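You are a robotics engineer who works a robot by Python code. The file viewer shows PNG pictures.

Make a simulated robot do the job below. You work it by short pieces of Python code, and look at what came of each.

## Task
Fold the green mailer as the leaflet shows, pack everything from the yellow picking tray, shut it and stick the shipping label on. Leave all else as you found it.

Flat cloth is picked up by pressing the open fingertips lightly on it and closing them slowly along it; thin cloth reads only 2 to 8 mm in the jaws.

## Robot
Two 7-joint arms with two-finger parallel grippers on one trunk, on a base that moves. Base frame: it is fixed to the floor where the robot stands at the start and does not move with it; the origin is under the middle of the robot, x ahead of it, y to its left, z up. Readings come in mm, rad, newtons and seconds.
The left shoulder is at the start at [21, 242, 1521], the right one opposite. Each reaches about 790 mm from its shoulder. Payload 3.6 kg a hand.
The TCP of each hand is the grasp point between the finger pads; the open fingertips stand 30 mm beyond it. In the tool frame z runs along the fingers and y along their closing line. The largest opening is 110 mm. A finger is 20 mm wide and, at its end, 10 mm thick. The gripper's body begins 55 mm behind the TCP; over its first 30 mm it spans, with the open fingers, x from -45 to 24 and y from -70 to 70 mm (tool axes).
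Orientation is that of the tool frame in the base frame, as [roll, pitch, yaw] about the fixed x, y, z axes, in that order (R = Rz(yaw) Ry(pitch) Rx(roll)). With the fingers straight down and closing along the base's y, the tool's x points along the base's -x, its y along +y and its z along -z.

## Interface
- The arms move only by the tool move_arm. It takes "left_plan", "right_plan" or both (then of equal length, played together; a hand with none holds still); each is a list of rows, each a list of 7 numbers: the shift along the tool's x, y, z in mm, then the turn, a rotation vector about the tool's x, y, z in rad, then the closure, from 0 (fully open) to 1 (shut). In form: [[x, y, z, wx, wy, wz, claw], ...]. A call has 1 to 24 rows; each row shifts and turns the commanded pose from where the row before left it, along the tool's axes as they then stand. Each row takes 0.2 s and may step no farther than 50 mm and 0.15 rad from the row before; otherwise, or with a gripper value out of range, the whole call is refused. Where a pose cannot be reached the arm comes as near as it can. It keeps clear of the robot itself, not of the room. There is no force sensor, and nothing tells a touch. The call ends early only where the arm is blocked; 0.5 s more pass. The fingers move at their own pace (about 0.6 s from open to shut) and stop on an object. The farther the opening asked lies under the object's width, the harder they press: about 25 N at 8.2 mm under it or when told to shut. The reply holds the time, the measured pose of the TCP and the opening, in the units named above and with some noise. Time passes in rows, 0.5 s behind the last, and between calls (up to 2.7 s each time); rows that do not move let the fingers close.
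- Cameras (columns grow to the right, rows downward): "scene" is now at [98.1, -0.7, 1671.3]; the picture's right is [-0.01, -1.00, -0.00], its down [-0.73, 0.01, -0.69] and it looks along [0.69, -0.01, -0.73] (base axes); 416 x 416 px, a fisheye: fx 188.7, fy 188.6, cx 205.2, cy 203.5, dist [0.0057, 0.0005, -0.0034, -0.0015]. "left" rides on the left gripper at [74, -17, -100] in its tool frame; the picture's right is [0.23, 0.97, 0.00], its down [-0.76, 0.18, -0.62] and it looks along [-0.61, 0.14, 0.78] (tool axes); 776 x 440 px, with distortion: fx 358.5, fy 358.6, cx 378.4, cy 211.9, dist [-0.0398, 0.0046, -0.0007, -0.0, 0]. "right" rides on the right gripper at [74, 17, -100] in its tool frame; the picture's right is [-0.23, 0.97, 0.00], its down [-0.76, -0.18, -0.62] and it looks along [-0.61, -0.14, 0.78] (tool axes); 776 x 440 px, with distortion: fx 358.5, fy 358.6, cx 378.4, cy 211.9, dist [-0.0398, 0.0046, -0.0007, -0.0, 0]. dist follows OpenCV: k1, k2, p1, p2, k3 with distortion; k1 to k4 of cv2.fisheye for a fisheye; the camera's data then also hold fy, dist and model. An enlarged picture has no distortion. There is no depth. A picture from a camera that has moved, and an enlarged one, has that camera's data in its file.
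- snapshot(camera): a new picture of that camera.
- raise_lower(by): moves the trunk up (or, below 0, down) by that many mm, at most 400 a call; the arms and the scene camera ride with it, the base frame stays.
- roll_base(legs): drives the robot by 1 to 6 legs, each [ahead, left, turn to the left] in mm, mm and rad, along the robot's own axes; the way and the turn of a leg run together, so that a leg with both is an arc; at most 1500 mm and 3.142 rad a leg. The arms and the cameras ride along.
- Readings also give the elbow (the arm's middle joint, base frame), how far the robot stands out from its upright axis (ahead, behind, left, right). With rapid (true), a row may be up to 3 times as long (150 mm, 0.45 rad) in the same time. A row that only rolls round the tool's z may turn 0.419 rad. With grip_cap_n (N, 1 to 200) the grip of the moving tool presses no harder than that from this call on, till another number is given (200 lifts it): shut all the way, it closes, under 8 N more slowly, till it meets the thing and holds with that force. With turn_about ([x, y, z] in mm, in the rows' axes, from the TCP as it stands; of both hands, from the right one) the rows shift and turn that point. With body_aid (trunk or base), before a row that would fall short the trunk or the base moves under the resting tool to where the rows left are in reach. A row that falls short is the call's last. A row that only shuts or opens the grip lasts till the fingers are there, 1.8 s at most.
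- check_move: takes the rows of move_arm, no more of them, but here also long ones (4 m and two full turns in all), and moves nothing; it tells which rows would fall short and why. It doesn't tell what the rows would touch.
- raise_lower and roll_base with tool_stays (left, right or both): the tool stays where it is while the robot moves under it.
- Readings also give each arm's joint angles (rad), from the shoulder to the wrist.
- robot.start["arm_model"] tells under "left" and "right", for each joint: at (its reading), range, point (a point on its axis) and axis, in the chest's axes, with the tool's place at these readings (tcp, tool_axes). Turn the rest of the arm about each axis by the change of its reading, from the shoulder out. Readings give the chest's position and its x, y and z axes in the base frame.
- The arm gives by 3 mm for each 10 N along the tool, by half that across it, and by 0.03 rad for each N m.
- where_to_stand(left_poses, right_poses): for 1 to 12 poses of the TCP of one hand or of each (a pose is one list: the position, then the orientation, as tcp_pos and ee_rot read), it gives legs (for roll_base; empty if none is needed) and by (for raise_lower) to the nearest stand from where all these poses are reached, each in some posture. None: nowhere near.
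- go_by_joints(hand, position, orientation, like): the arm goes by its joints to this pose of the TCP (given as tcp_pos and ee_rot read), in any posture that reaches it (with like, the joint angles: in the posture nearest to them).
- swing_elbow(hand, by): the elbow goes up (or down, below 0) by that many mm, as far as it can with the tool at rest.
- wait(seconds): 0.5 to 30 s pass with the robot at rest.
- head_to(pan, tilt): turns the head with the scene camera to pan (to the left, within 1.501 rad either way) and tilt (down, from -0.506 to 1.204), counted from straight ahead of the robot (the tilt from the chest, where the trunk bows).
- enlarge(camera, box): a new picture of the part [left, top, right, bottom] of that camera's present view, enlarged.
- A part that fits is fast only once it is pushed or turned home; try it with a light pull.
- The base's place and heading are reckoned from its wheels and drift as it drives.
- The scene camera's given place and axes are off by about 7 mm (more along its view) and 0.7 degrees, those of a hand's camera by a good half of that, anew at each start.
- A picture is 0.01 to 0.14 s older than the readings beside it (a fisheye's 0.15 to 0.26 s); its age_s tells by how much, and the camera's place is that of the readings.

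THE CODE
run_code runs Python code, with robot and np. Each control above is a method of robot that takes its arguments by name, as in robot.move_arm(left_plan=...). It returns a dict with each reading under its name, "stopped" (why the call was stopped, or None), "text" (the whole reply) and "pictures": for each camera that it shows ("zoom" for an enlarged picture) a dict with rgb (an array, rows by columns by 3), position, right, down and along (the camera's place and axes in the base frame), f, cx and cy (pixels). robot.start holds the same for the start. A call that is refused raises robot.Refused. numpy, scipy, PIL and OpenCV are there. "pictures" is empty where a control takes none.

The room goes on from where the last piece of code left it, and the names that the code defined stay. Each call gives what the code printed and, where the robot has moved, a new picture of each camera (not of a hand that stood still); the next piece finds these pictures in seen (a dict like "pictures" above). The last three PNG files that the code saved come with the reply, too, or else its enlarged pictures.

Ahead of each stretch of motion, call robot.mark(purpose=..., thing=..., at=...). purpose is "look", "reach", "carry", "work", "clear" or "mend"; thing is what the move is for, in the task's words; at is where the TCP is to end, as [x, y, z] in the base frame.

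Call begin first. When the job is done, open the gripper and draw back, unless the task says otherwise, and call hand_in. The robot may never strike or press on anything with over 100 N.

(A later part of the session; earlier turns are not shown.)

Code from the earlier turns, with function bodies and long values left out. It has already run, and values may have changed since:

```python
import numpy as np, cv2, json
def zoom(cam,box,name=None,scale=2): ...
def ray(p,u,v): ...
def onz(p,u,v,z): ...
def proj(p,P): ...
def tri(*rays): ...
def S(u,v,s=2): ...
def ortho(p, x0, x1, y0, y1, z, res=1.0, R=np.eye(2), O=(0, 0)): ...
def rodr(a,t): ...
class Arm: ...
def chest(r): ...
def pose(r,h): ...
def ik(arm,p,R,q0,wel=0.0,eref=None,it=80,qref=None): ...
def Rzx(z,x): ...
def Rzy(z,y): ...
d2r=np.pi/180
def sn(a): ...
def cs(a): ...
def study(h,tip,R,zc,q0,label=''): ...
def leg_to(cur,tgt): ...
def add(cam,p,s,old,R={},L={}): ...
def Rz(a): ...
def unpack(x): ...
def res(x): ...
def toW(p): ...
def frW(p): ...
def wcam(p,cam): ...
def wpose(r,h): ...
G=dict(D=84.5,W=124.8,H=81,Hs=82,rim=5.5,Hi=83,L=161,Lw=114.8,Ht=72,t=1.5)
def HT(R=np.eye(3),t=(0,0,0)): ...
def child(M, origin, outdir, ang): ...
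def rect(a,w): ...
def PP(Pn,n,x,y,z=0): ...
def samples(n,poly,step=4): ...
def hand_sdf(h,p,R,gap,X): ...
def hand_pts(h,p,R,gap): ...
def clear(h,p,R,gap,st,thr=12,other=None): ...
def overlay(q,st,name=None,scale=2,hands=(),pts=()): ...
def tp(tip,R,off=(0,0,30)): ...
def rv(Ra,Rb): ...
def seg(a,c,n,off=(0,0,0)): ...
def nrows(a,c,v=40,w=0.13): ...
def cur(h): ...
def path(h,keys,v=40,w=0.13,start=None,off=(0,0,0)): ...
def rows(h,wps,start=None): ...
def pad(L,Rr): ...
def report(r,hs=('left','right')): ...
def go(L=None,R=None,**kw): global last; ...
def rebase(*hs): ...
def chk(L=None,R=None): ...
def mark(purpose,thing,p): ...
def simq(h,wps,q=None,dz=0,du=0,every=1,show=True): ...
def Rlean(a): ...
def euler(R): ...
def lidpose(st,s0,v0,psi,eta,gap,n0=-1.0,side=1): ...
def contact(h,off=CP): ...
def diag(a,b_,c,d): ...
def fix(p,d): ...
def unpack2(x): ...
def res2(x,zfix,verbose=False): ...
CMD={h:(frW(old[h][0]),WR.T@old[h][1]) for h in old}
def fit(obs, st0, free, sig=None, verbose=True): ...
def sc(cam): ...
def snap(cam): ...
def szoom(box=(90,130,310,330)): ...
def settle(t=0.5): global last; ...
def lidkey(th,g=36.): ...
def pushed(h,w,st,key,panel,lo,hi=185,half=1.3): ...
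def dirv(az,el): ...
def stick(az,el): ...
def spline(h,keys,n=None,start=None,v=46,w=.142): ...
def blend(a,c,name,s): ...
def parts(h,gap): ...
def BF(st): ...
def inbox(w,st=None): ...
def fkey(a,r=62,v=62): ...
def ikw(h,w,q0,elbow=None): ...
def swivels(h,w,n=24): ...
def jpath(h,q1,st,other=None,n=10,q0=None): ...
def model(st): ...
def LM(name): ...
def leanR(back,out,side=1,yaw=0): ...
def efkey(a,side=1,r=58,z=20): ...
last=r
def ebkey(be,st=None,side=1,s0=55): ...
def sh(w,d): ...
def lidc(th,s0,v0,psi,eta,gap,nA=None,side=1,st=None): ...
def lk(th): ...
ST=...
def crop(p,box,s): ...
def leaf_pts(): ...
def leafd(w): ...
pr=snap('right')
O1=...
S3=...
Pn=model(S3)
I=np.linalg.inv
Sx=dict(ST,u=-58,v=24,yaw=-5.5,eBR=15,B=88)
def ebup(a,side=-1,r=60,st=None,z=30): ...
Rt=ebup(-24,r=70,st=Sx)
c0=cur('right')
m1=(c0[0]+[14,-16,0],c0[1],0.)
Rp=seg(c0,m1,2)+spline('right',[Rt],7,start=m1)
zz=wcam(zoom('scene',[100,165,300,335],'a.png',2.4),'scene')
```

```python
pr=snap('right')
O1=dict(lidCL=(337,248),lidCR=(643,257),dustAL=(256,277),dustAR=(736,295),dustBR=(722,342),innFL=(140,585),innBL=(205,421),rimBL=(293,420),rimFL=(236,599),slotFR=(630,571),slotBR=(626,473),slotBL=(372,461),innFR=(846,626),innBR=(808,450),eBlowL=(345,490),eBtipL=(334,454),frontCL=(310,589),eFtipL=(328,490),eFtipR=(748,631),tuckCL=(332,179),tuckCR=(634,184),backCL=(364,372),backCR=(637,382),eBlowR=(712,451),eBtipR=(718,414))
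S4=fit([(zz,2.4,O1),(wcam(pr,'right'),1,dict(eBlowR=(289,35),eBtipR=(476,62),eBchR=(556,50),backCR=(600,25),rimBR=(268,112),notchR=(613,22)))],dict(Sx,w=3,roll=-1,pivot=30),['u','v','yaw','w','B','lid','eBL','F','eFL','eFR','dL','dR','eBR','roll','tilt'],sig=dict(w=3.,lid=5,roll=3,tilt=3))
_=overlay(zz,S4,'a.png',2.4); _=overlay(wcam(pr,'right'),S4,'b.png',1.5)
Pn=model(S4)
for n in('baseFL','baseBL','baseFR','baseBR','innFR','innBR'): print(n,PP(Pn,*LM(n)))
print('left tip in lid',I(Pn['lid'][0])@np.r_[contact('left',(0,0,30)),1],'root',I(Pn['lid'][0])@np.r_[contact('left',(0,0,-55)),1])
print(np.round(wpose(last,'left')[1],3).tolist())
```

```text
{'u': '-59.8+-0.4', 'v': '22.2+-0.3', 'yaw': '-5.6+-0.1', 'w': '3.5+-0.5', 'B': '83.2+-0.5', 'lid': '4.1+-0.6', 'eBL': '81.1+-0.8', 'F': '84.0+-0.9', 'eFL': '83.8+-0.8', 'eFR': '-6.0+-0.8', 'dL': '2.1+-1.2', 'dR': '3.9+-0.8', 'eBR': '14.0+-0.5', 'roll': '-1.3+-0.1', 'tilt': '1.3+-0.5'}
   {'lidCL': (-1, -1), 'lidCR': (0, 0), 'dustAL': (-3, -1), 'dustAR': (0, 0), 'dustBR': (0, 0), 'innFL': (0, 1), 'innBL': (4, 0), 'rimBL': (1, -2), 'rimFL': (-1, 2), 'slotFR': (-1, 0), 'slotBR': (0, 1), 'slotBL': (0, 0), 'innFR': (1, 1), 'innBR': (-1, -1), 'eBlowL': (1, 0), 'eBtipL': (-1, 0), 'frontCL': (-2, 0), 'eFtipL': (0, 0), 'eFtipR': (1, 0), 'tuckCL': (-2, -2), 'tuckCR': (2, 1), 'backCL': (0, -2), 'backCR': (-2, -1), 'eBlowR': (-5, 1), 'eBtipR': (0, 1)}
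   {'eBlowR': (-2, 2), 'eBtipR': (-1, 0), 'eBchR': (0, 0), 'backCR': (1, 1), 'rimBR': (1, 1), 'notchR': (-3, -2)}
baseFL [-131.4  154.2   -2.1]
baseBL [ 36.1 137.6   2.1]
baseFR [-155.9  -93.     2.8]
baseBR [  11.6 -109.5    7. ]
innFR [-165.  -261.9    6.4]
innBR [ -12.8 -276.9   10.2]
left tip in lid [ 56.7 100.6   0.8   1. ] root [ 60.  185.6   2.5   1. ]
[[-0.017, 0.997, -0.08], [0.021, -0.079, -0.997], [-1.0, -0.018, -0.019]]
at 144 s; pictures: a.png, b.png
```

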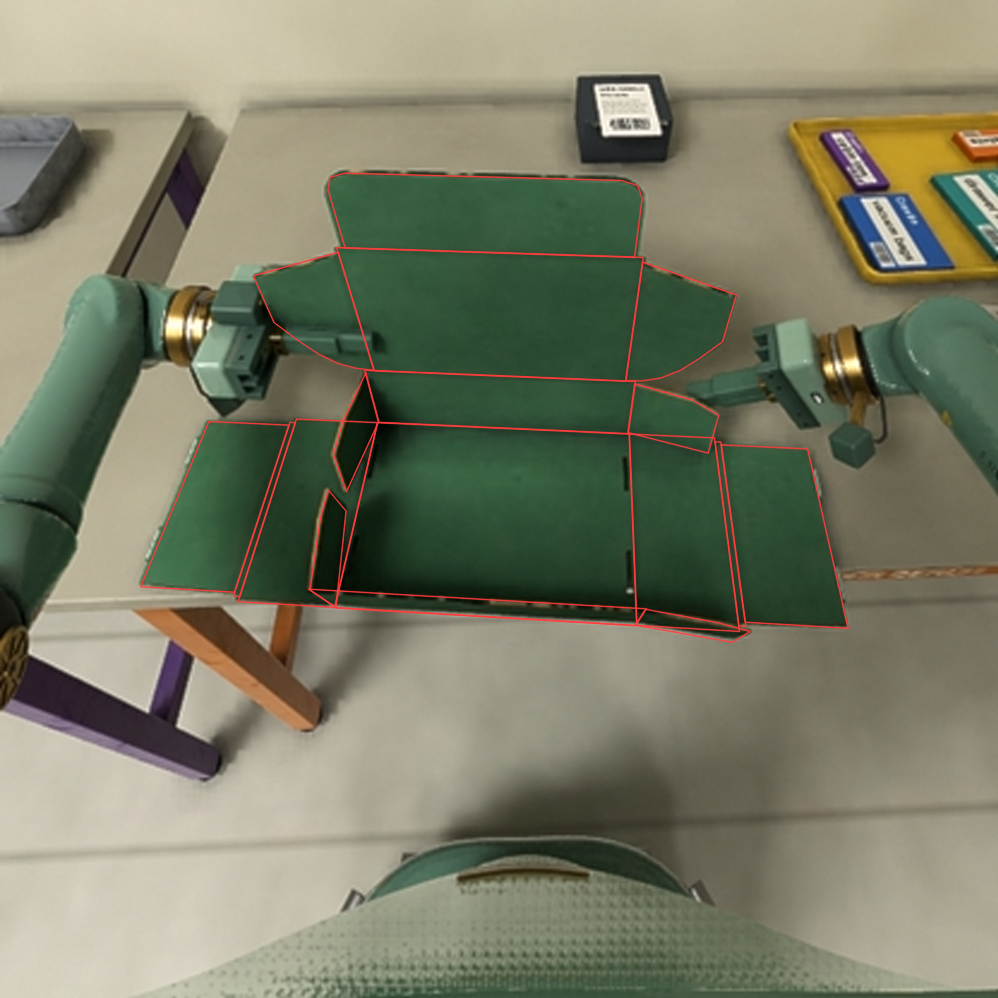

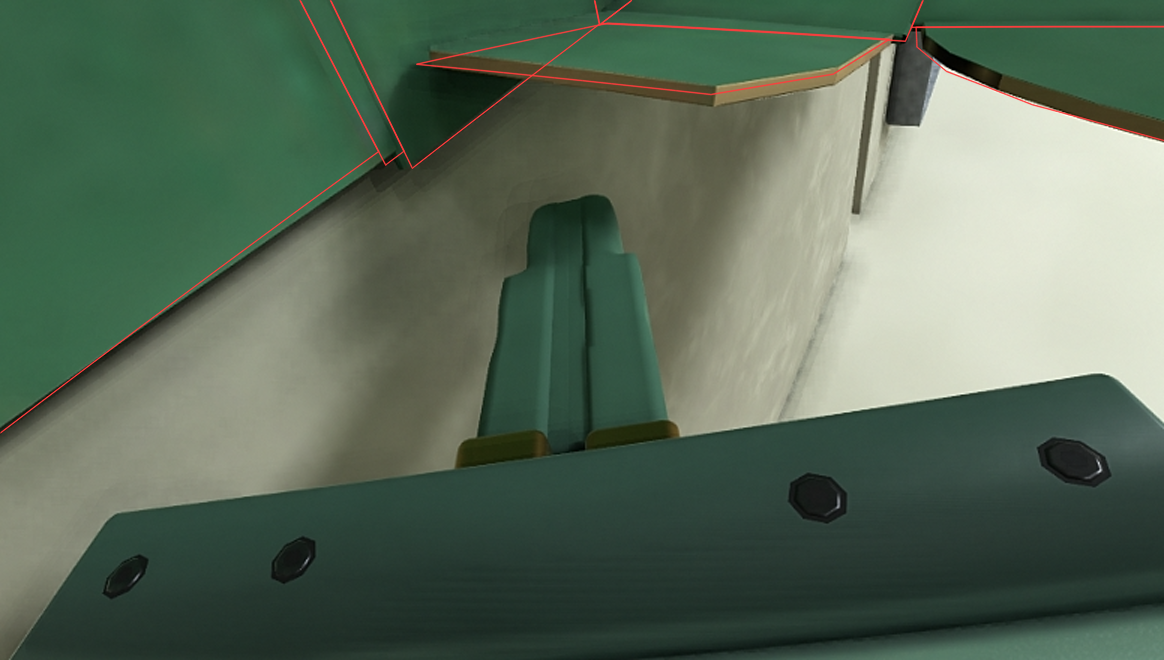

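```python
def rot_about(w,axis,deg,pt,d=(0,0,0)):
    Q=rodr(axis,deg*d2r); pt=np.array(pt,float); return (pt+Q@(w[0]-pt)+np.array(d,float),Q@w[1],w[2])
Lh=rot_about(cur('left'),Rz(-5.6*d2r)@[1,0,0],2.1,[36,137,0],[0,0,-3])
ST=dict(u=-59.8,v=22.2,yaw=-5.6,B=83.5,lid=4,eBL=81,F=84,eFL=84,eFR=-5,eBR=14,dR=3)
mark('mend','green mailer',Lh[0]); r=go(L=seg(cur('left'),Lh,3))
def ebup(a,side=-1,r=66,st=None,z=30):
    az=np.interp(a,[-20,50,140],[84,74,52]); el=np.interp(a,[-20,50,140],[34,40,56]); R=Rzx(dirv(-side*az,el),[-1,0,0])
    return inbox((*tp([G['D']+3-r*sn(a),side*(120.5+r*cs(a)),z],R),0.),st)
Rc=[ebup(a) for a in(-10,2,12,22,32,42)]
mark('work','back right ear of the green mailer',ebup(142)[0]); r=go(R=Rc); report(settle())
pr=snap('right'); _=overlay(wcam(pr,'right'),dict(ST,eBR=55),'b.png',1.5)
zz=wcam(zoom('scene',[100,165,300,335]),'scene'); _=overlay(zz,dict(ST,eBR=55),'a.png',2.4)
```

```text
t 145.0 stopped: None | []
 left: tcp [ 44.3 142.  137.9] err [0.8 1.  0. ] rot [-9.  2.  7.] gap 2.5 q [0.604, 0.211, -0.056, 0.89, 2.449, -2.121, -0.986] elbow [-220.  305.  217.]
 right: tcp [  31.9 -195.    46.6] err [ 0.4 -0.3 -0.2] rot [-1.  1. -2.] gap 0.1 q [0.447, 0.433, -0.33, 1.197, 1.927, -1.492, 0.452] elbow [-283. -366.  210.]
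t 146.8 stopped: None | []
 left: tcp [ 42.6 141.3 136.9] err [-0.9  0.2 -1. ] rot [-12.  -1.   6.] gap 2.8 q [0.602, 0.211, -0.056, 0.892, 2.45, -2.121, -0.988] elbow [-221.  300.  218.]
 right: tcp [ -41.1 -173.    49.2] err [ 0.5 -0.6  0.2] rot [-3. -5. -2.] gap 0.1 q [0.129, 0.518, -0.318, 1.695, 1.613, -1.253, 0.646] elbow [-371. -387.  194.]
t 147.3 stopped: None | []
 left: tcp [ 42.4 141.3 136.9] err [-1.1  0.3 -1. ] rot [-10.  -1.   8.] gap 2.8 q [0.602, 0.211, -0.056, 0.894, 2.45, -2.121, -0.988] elbow [-221.  300.  218.]
 right: tcp [ -40.8 -173.5   49. ] err [ 0.8 -1.  -0. ] rot [ 0. -6.  1.] gap 0.1 q [0.133, 0.518, -0.316, 1.691, 1.618, -1.255, 0.642] elbow [-371. -387.  194.]
at 147 s; pictures: scene, right, left, b.png, a.png
```

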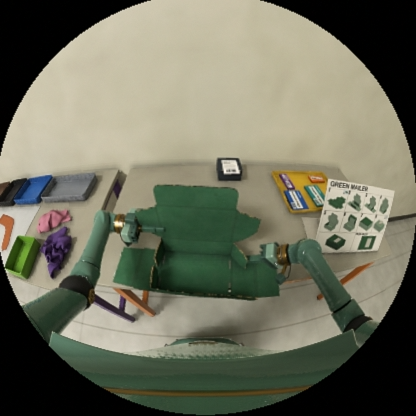

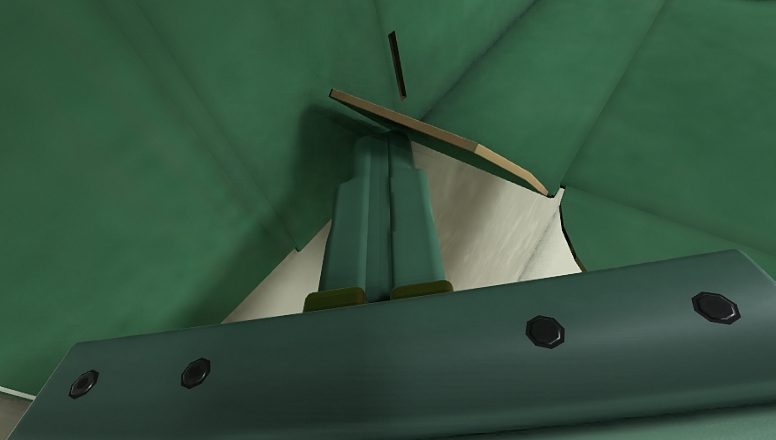

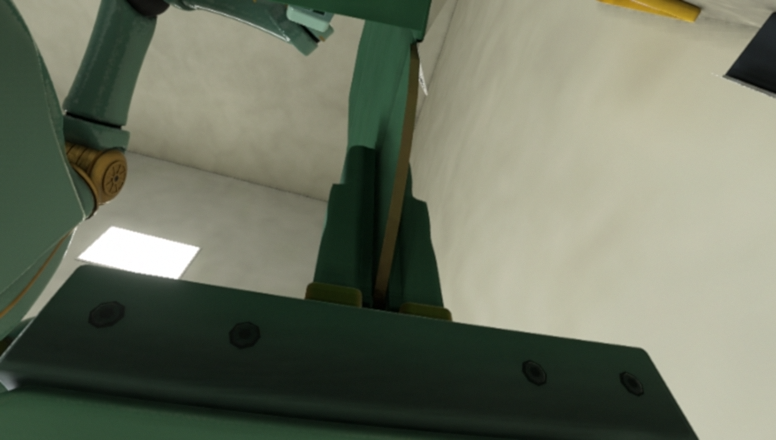

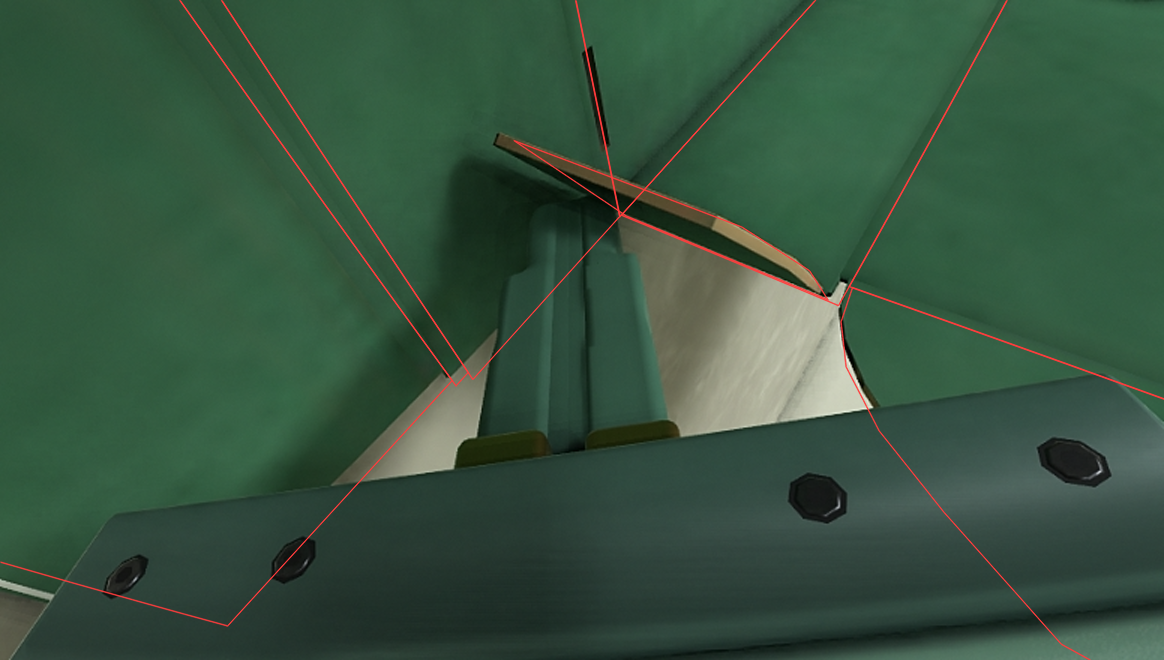

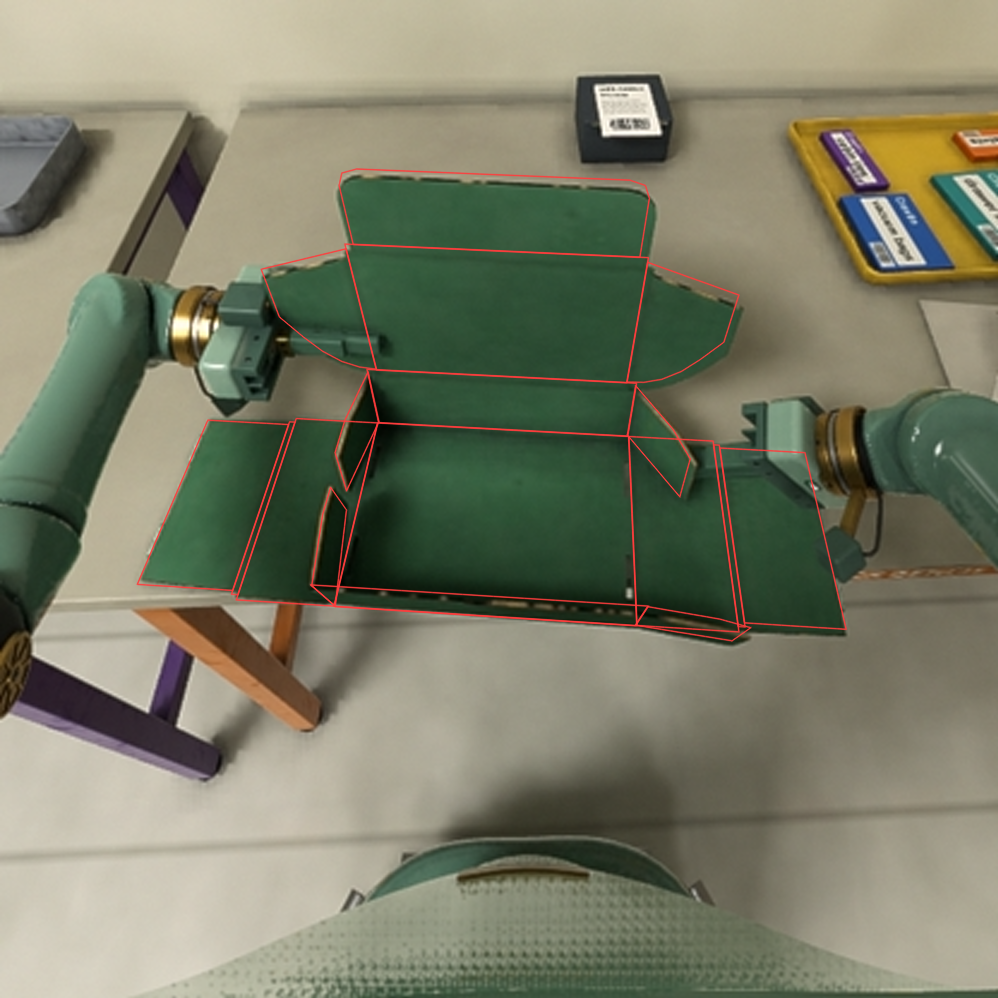

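```python
ST.update(u=-61.5,yaw=-6.0)
r=go(R=[ebup(a,r=rr) for a,rr in((56,65),(70,64),(84,62),(98,61))])
e=wpose(last,'left')[0]-CMD['left'][0]
if np.linalg.norm(e)<3.5 and last['left_finger_gap']<3.6 and not r['stopped']:
    r=go(R=[ebup(a,r=60) for a in(112,125,136,143)]); report(settle(1.0))
pr=snap('right'); _=overlay(wcam(pr,'right'),dict(ST,eBR=153),'b.png',1.5)
zz=wcam(zoom('scene',[100,165,300,335]),'scene'); _=overlay(zz,dict(ST,eBR=153),'a.png',2.4)
```

```text
t 148.6 stopped: None | []
 left: tcp [ 42.6 141.5 137. ] err [-0.9  0.5 -0.9] rot [-11.  -2.  12.] gap 2.8 q [0.602, 0.211, -0.056, 0.888, 2.449, -2.121, -0.99] elbow [-220.  303.  221.]
 right: tcp [ -57.9 -109.1   53.3] err [-0.3 -0.6  0.8] rot [-4.  3. -0.] gap 0.1 q [0.084, 0.377, -0.433, 1.918, 1.059, -1.307, 1.03] elbow [-384. -344.  177.]
t 149.8 stopped: None | []
 left: tcp [ 42.7 141.8 137. ] err [-0.8  0.7 -0.9] rot [-11.  -2.   8.] gap 2.8 q [0.602, 0.211, -0.054, 0.89, 2.447, -2.119, -0.99] elbow [-221.  305.  219.]
 right: tcp [-31.2 -66.4  55.6] err [-1.2  1.   0.7] rot [3. 2. 3.] gap 0.1 q [0.202, 0.215, -0.541, 1.845, 0.824, -1.489, 1.196] elbow [-349. -290.  167.]
t 150.8 stopped: None | []
 left: tcp [ 42.6 141.7 137. ] err [-0.9  0.7 -0.9] rot [-13.  -3.  10.] gap 2.8 q [0.602, 0.211, -0.054, 0.89, 2.447, -2.119, -0.99] elbow [-221.  305.  219.]
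 right: tcp [-31.3 -66.3  55.7] err [-1.4  1.1  0.8] rot [1. 3. 2.] gap 0.1 q [0.202, 0.215, -0.541, 1.845, 0.824, -1.487, 1.194] elbow [-349. -290.  167.]
at 151 s; pictures: scene, right, b.png, a.png
```

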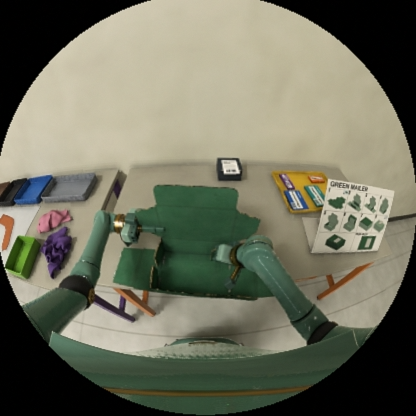

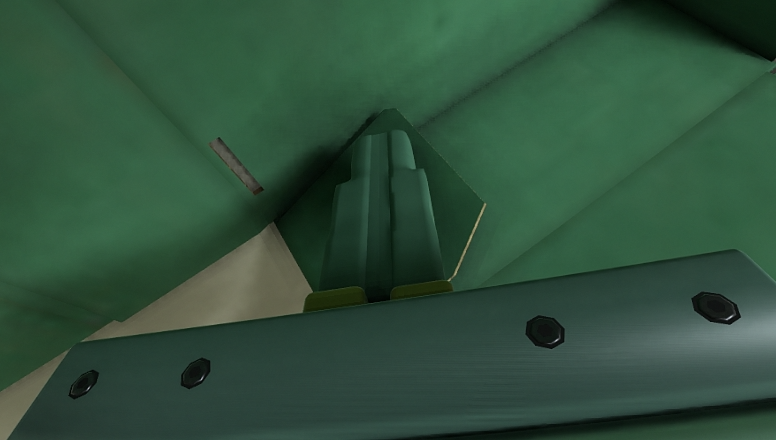

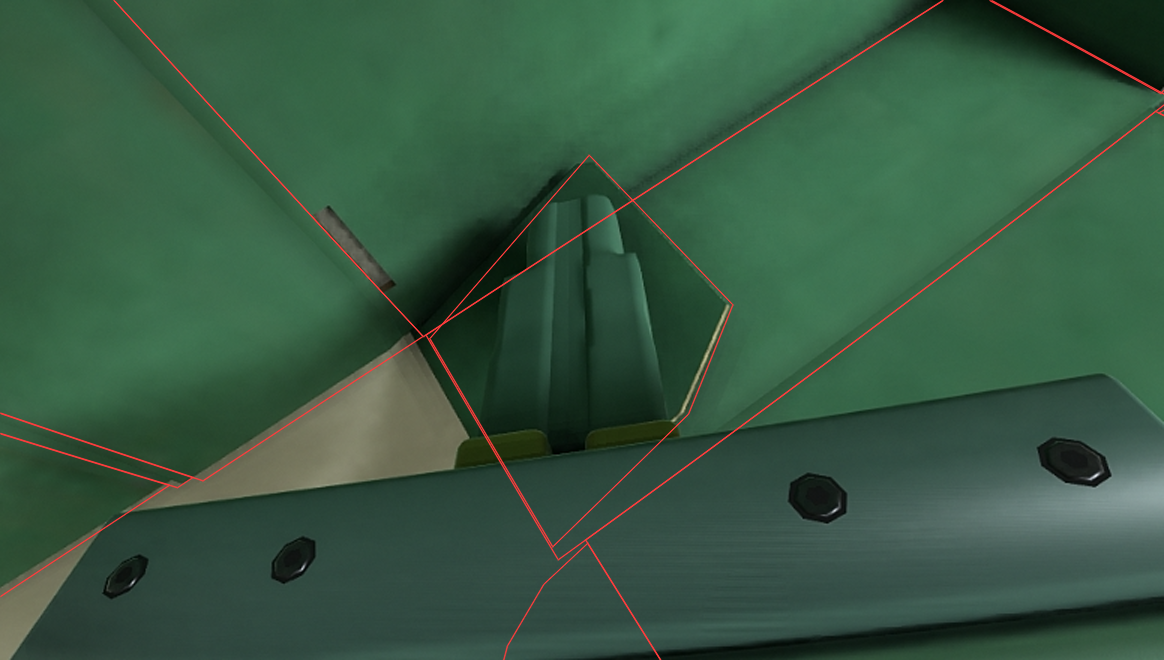

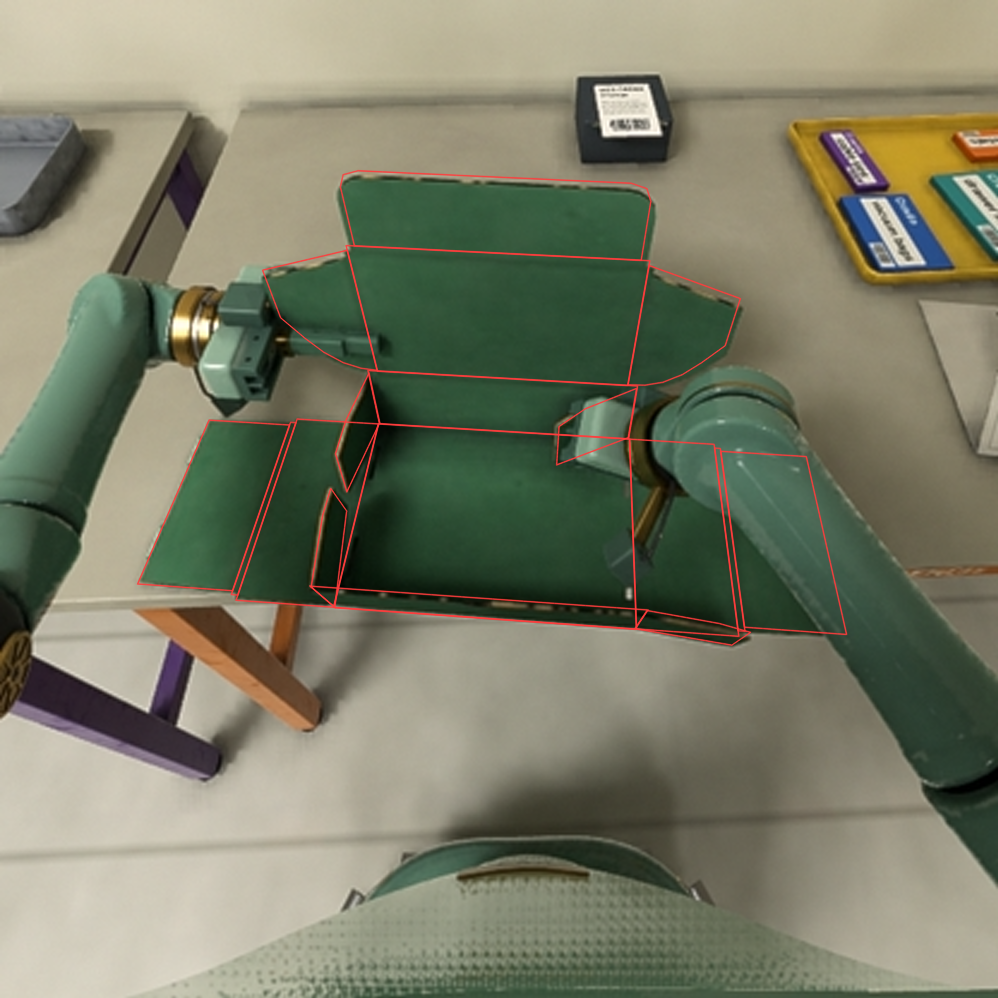

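```python
settle(1.6)
ST.update(eBR=84)
oth=('left',*wpose(last,'left'),3)
def efkey(a,side=1,r=60,z=22):
    R=leanR(np.interp(a,[-20,50,130],[18,14,0]),np.interp(a,[-20,50,130],[14,18,18]),side)
    return inbox((*tp([-G['D']-2+r*sn(a),side*(120.5+r*cs(a)),z],R),0.))
Rd=[ebup(a,r=60) for a in(126,108,90,72)]
V1=inbox((*tp([5,-185,32],Rzx(dirv(72,52),[-1,0,0])),0.))
V2_=inbox((*tp([-80,-226,28],leanR(16,20,-1)),0.))
V3_=inbox((*tp([-116,-212,24],leanR(18,15,-1)),0.))
Re=spline('right',[V1,V2_,V3_,efkey(-27,-1,62)],start=Rd[-1],v=40)
for w in Re: print(np.round(w[0]),clear('right',*w,ST,other=oth))
th=-5
for a in range(-27,150,14):
    w=efkey(a,-1); th=pushed('right',w,ST,'eFR','eFR',th); print(a,th,clear('right',*w,dict(ST,eFR=th),other=oth))
Rf=[efkey(a,-1,rr) for a,rr in((-12,64),(4,66),(20,66),(36,65),(52,64))]
Rg=[efkey(a,-1,rr) for a,rr in((68,63),(84,62),(100,60),(116,58),(130,58),(138,58))]
chk(R=Rd+Re+Rf+Rg); _=simq('right',Rd+Re+Rf+Rg,every=3)
```

```text
[ -75. -172.   55.] 
[-103. -189.   56.] 
[-140. -200.   55.] 
[-177. -203.   55.] 
[-209. -183.   52.] 
[-203. -147.   50.] 
-27 -5.0 
-13 -2.0 tip-/eFR:2 tip+/eFR:2 fin-/eFR:6 fin+/eFR:6
1 14.0 tip+/eFR:1 tip-/eFR:4 fin+/eFR:6 fin-/eFR:10
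15 29.0 tip+/eFR:2 fin+/eFR:5 tip-/eFR:6
29 45.0 tip+/eFR:2 fin+/eFR:6 tip-/eFR:9
43 59.0 tip+/eFR:2 fin+/eFR:6 tip-/eFR:10
57 71.0 tip+/eFR:1 fin+/eFR:5 tip-/eFR:10
71 84.0 tip+/eFR:2 fin+/eFR:5 tip-/eFR:11
85 99.0 tip+/eFR:1 fin+/eFR:4 tip-/eFR:10
99 114.0 tip+/eFR:1 fin+/eFR:4 tip-/eFR:9
113 128.0 tip+/eFR:1 fin+/eFR:4 tip-/eFR:8
127 142.0 tip+/eFR:1 fin+/eFR:4 tip-/eFR:6
141 156.0 tip+/eFR:2 tip-/eFR:6 fin+/eFR:6 fin-/eFR:11
21 rows: every row is in reach
0 [0.15, 0.27, -0.51, 1.89, 0.88, -1.41, 1.14] elbow [-365. -310.  169.] wrist [-117. -166.  207.] 
3 [0.08, 0.48, -0.39, 1.84, 1.31, -1.2, 0.85] elbow [-385. -373.  189.] wrist [-119. -260.  183.] 
6 [-0.13, 0.7, -0.37, 2.17, 1.11, -1.39, 1.14] elbow [-438. -430.  224.] wrist [-193. -275.  222.] 
9 [-0.26, 0.5, -0.56, 2.34, 0.64, -1.66, 1.37] elbow [-483. -372.  197.] wrist [-265. -184.  226.] 
12 [-0.1, 0.5, -0.49, 2.22, 0.87, -1.68, 1.32] elbow [-438. -376.  191.] wrist [-207. -206.  226.] 
15 [0.09, 0.39, -0.53, 2.06, 1.02, -1.81, 1.35] elbow [-384. -343.  176.] wrist [-150. -181.  228.] 
18 [0.2, 0.26, -0.6, 1.94, 1.15, -1.99, 1.47] elbow [-349. -303.  170.] wrist [-121. -135.  231.] 
20 [0.21, 0.22, -0.63, 1.92, 1.17, -2.04, 1.52] elbow [-347. -291.  168.] wrist [-124. -117.  231.]
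at 152 s; pictures: scene
```

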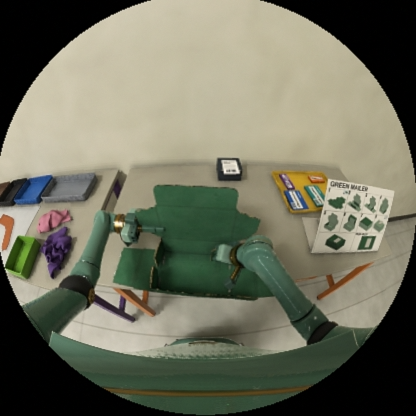

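```python
def okhold(h='left',tol=3.5):
    e=wpose(last,h)[0]-CMD[h][0]; return np.linalg.norm(e)<tol and not last['stopped'] and (h!='left' or last['left_finger_gap']<3.8)
mark('reach','front right ear of the green mailer',Re[-1][0]); r=go(R=Rd+Re)
mark('work','front right ear of the green mailer',Rg[-1][0])
if okhold(): r=go(R=Rf); settle()
pr=snap('right'); _=overlay(wcam(pr,'right'),dict(ST,eFR=66),'b.png',1.5)
zz=wcam(zoom('scene',[100,165,300,335]),'scene'); _=overlay(zz,dict(ST,eFR=66),'a.png',2.4)
```

```text
t 154.9 stopped: None | []
 left: tcp [ 42.8 141.6 137. ] err [-0.7  0.5 -0.9] rot [-13.  -3.  10.] gap 2.6 q [0.6, 0.211, -0.054, 0.897, 2.447, -2.117, -0.986] elbow [-223.  305.  218.]
 right: tcp [-203.  -146.3   52.4] err [0.3 0.3 2.6] rot [-5.  1. -2.] gap 0.1 q [-0.267, 0.468, -0.543, 2.346, 0.648, -1.696, 1.358] elbow [-489. -362.  192.]
t 156.3 stopped: None | []
 left: tcp [ 42.8 141.9 136.9] err [-0.7  0.9 -1. ] rot [-13.  -6.  15.] gap 2.6 q [0.595, 0.211, -0.049, 0.902, 2.443, -2.112, -0.993] elbow [-223.  303.  220.]
 right: tcp [-121.5 -140.1   53.2] err [-0.   1.3  3.4] rot [-1. -0.  1.] gap 0.1 q [0.009, 0.408, -0.485, 2.135, 0.965, -1.778, 1.321] elbow [-406. -349.  176.]
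at 157 s; pictures: scene, right, left, b.png, a.png
```

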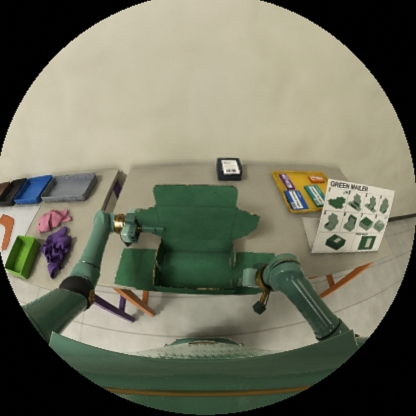

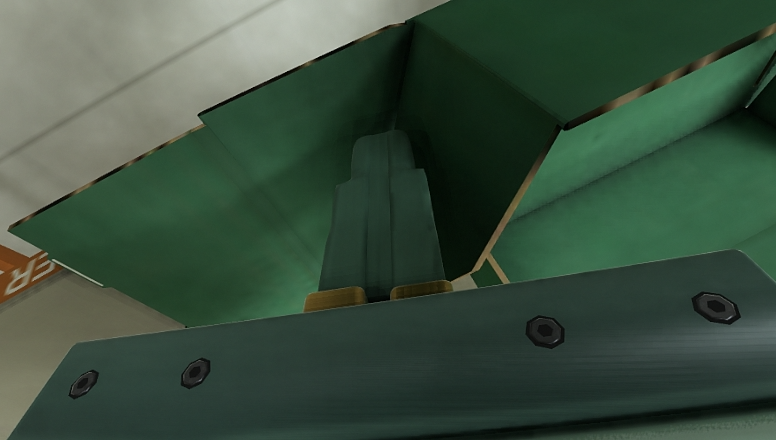

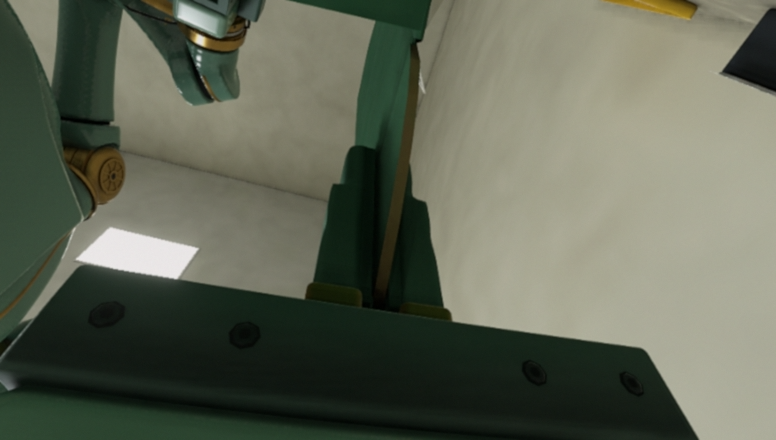

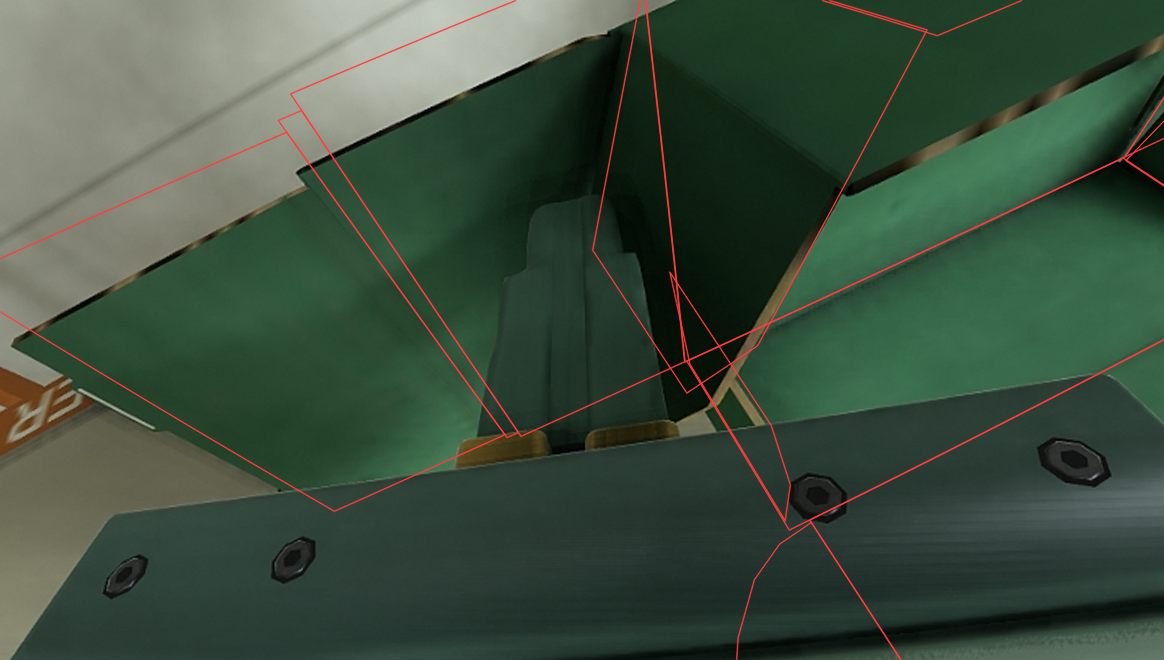

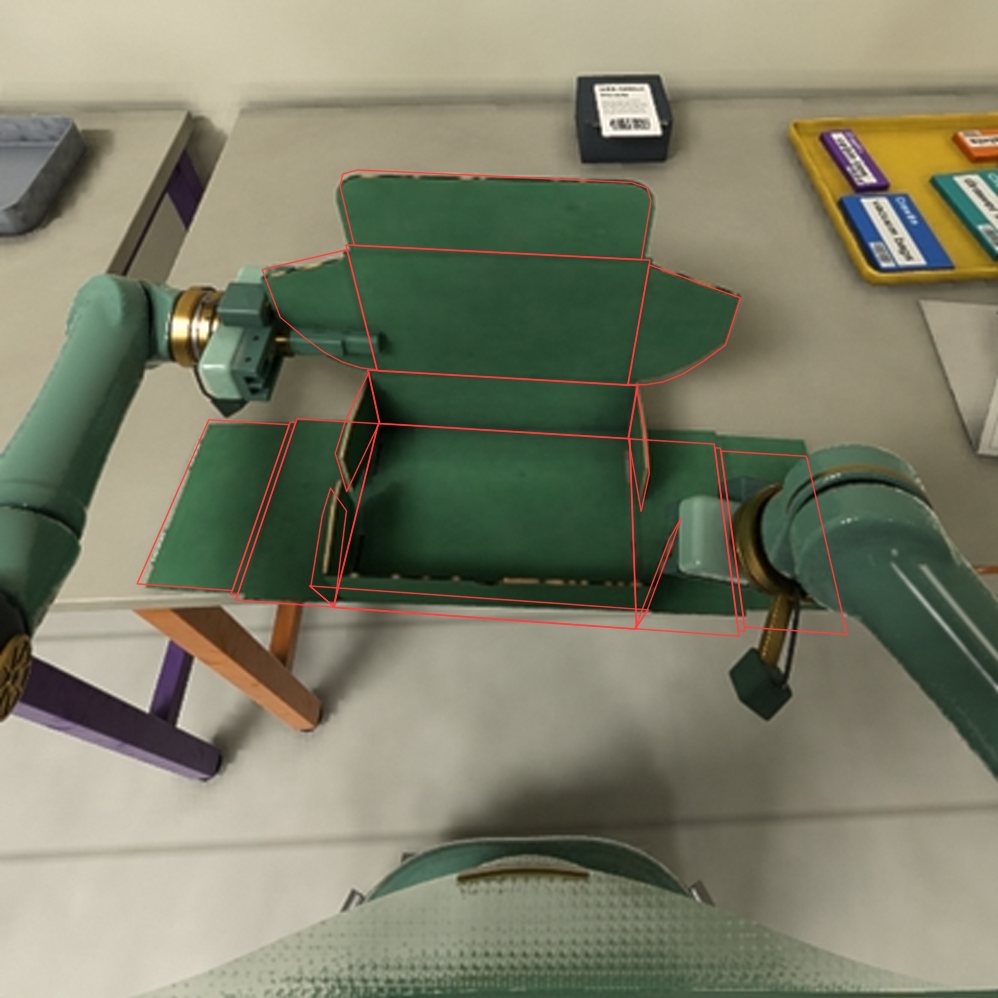

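```python
zz=szoom([100,165,300,335]); 
overlay(zz,None,'a.png',2.4)
pr=wcam(snap('right'),'right'); overlay(pr,None,'b.png',1.6)
pl=wcam(snap('left'),'left'); overlay(pl,None,'c.png',1.6)
print(zz['rgb'].shape, wpose(last,'left')[0], wpose(last,'right')[0])
```

```text
(416, 416, 3) [ 42.8 141.8 137.1] [-121.7 -140.5   53.2]
at 157 s; pictures: a.png, b.png, c.png
```

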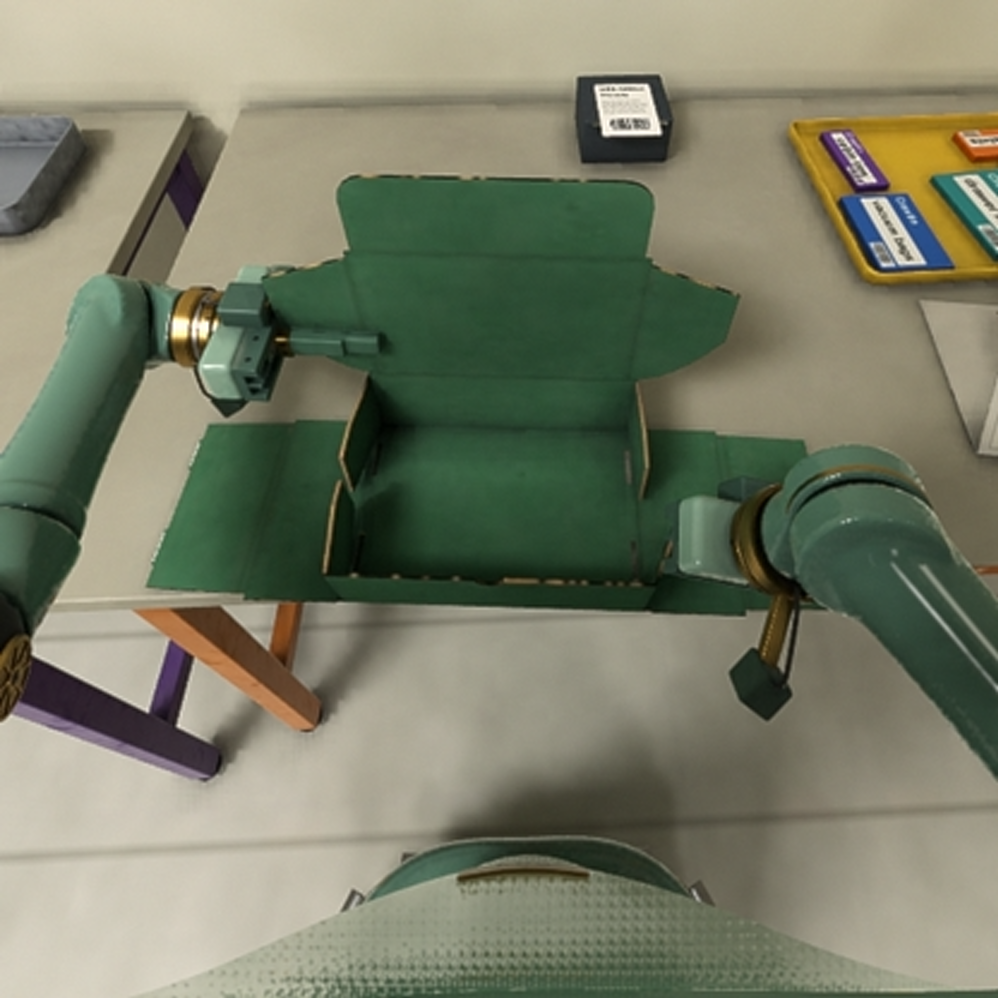

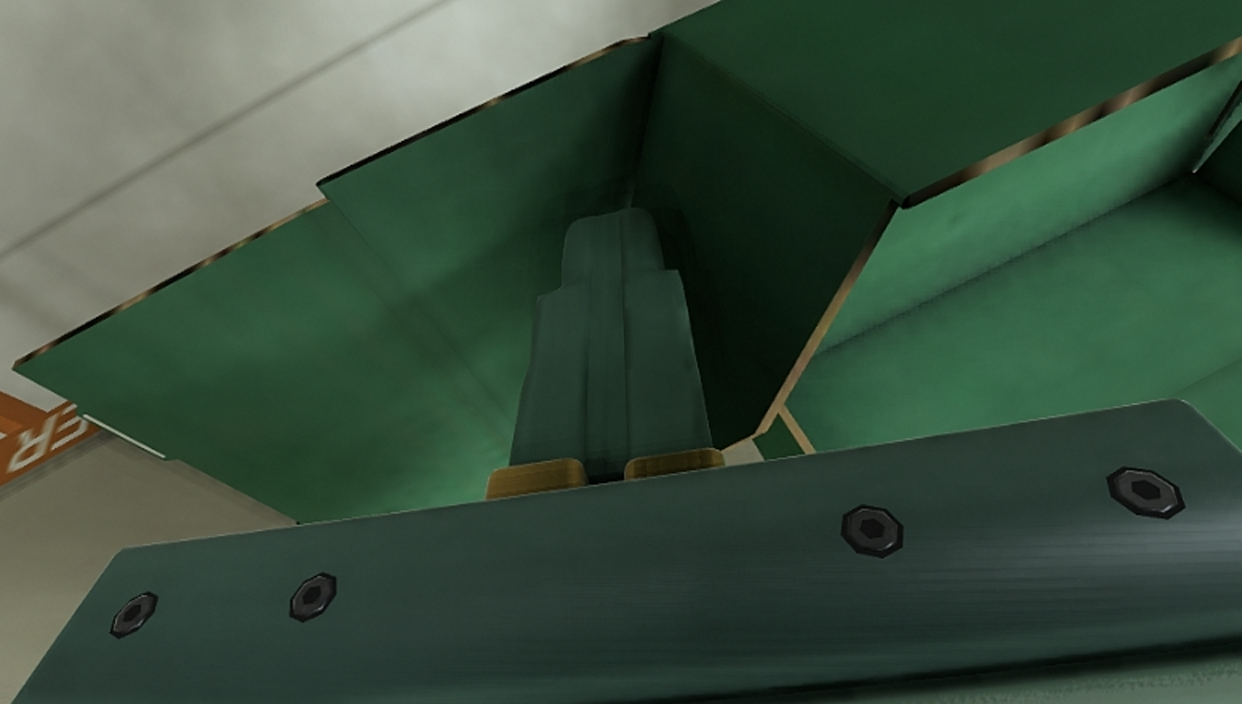

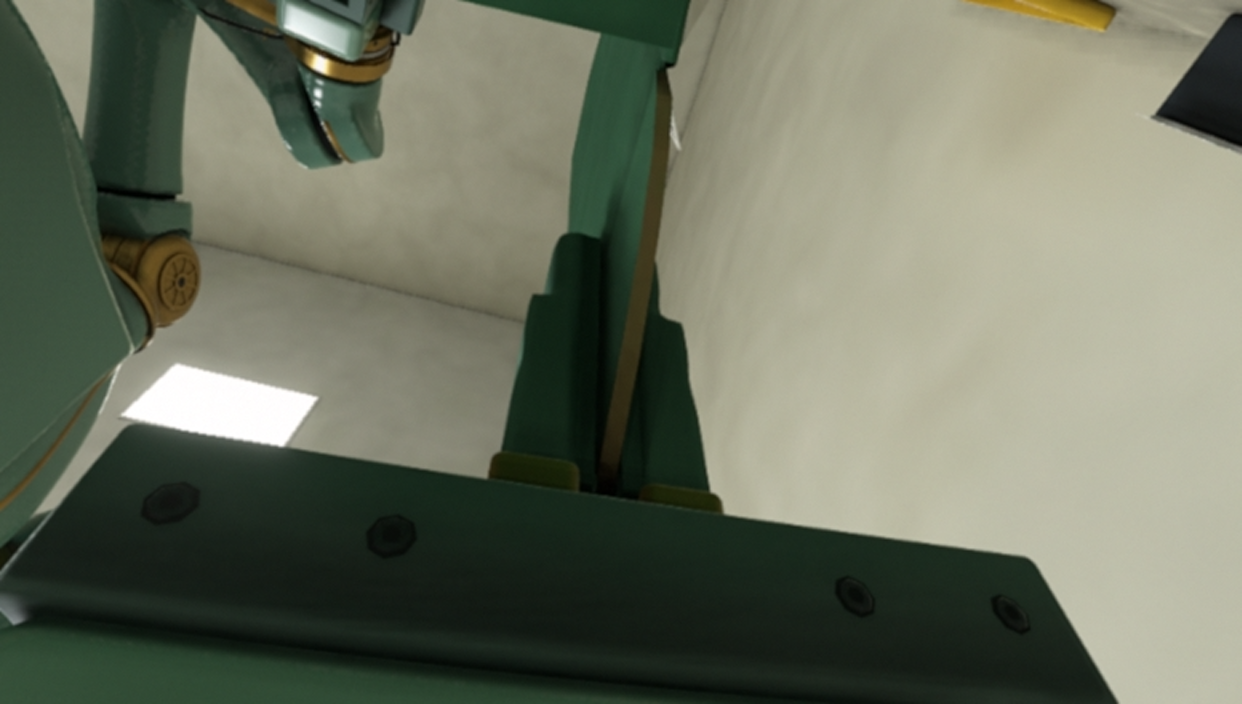

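```python
obs=[(zz,2.4,{'innFL':(148,586),'innBL':(208,425),'rimBL':(297,421),'rimFL':(244,600),'frontCL':(327,577),'frontCR':(653,586),'backCL':(368,373),'backCR':(637,381),'innBR':(803,440),'rimBR':(716,433),'rimFR':(745,615),'lidCL':(345,255),'lidCR':(650,259)}),
     (pr,1.6,{'frontCR':(903,204),'baseFR':(655,33),'rimFR':(318,184),'innFR':(14,367),'eFchR':(778,408)})]
st=fit(obs,dict(ST,eFR=55,F=90,B=88),['u','v','yaw','F','B','lid','eFR','sR','sL','w'],sig={'w':2,'sR':3,'sL':3})
overlay(zz,st,'a.png',2.4); overlay(pr,st,'b.png',1.6)
```

```text
{'u': '-53.2+-0.4', 'v': '16.9+-0.4', 'yaw': '-3.8+-0.1', 'F': '86.8+-0.6', 'B': '88.4+-0.7', 'lid': '0.9+-1.1', 'eFR': '69.9+-1.3', 'sR': '0.4+-0.5', 'sL': '-0.9+-0.6', 'w': '-2.6+-0.8'}
   {'innFL': (-1, 2), 'innBL': (3, -1), 'rimBL': (0, -2), 'rimFL': (0, 0), 'frontCL': (-3, -1), 'frontCR': (3, 0), 'backCL': (0, 1), 'backCR': (1, -1), 'innBR': (0, -2), 'rimBR': (-2, -4), 'rimFR': (2, 0), 'lidCL': (0, -1), 'lidCR': (0, 1)}
   {'frontCR': (-1, -3), 'baseFR': (0, -3), 'rimFR': (-1, -1), 'innFR': (0, -1), 'eFchR': (0, 1)}
at 157 s; pictures: a.png, b.png
```

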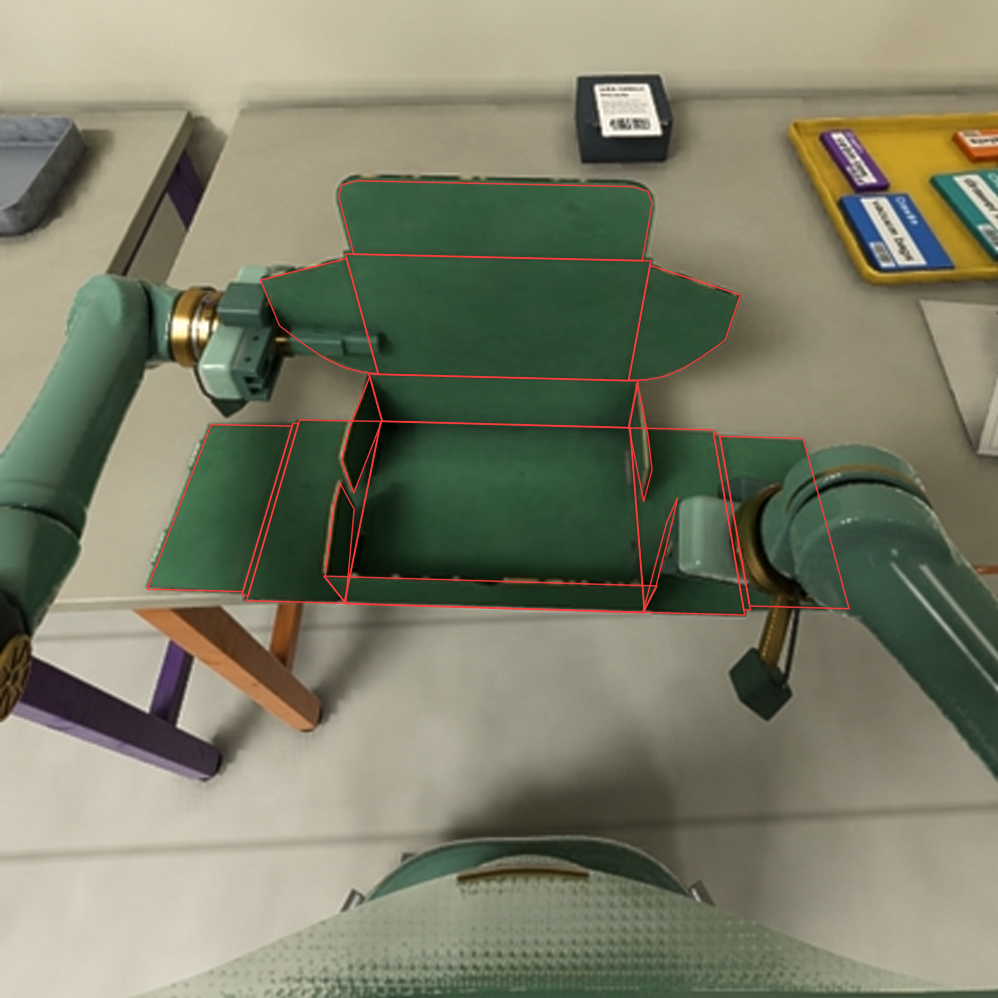

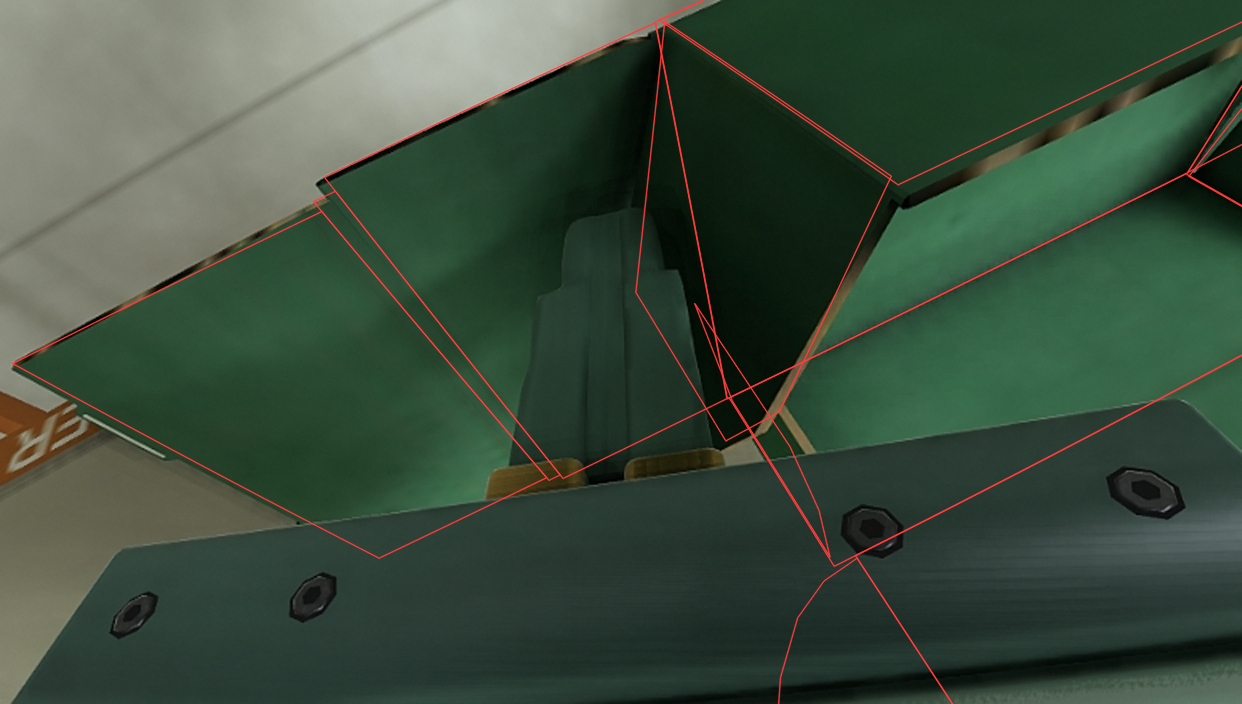

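```python
st.pop('w',None); ST=dict(st,F=88,sR=0,sL=0,lid=1); print(ST)
Rb,ob=BF(ST); t=Rb.T@(contact('right',(0,0,30))-ob); print('tip in box',t.round(1), 'r,a',np.hypot(t[0]+G['D']+2,-t[1]-120.5),np.degrees(np.arctan2(t[0]+G['D']+2,-t[1]-120.5)))
keys=[efkey(a,-1,r) for a,r in((68,61),(84,60),(100,60),(116,58),(130,58),(138,58))]
Rg=spline('right',keys,v=14)
print(len(Rg))
for w in Rg:
    a=pushed('right',w,ST,'eFR','eFR',60)
    print(w[0].round(0),a,clear('right',*w,dict(ST,eFR=a),thr=10,other=('left',*cur('left'))))
chk(R=Rg)
```

```text
{'u': -53.211669206320316, 'v': 16.9446199041213, 'yaw': -3.8483682925766254, 'B': 88.39893568492188, 'lid': 1, 'eBL': 81.0, 'F': 88, 'eFL': 84.0, 'eFR': 69.93662054208349, 'eBR': 84.0, 'dR': 3.0, 'sR': 0, 'sL': 0}
tip in box [ -50.7 -152.9   25.4] r,a 48.08229802795309 47.60277300970574
9
[-109. -139.   50.] 72.0 tip+/eFR:2 fin+/eFR:5
[-100. -135.   50.] 79.0 tip+/eFR:2 fin+/eFR:5
[ -95. -127.   50.] 87.0 tip+/eFR:2 fin+/eFR:5
[ -93. -116.   50.] 99.0 tip+/eFR:1 fin+/eFR:4
[ -91. -105.   50.] 111.0 tip+/eFR:1 fin+/eFR:3 tip-/eFR:10
[-92. -95.  50.] 60.0 fin-/eFR:7
[-96. -85.  51.] 60.0 
[-100.  -75.   51.] 60.0 
[-106.  -66.   51.] 60.0 
9 rows: every row is in reach
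at 157 s; pictures: scene
```

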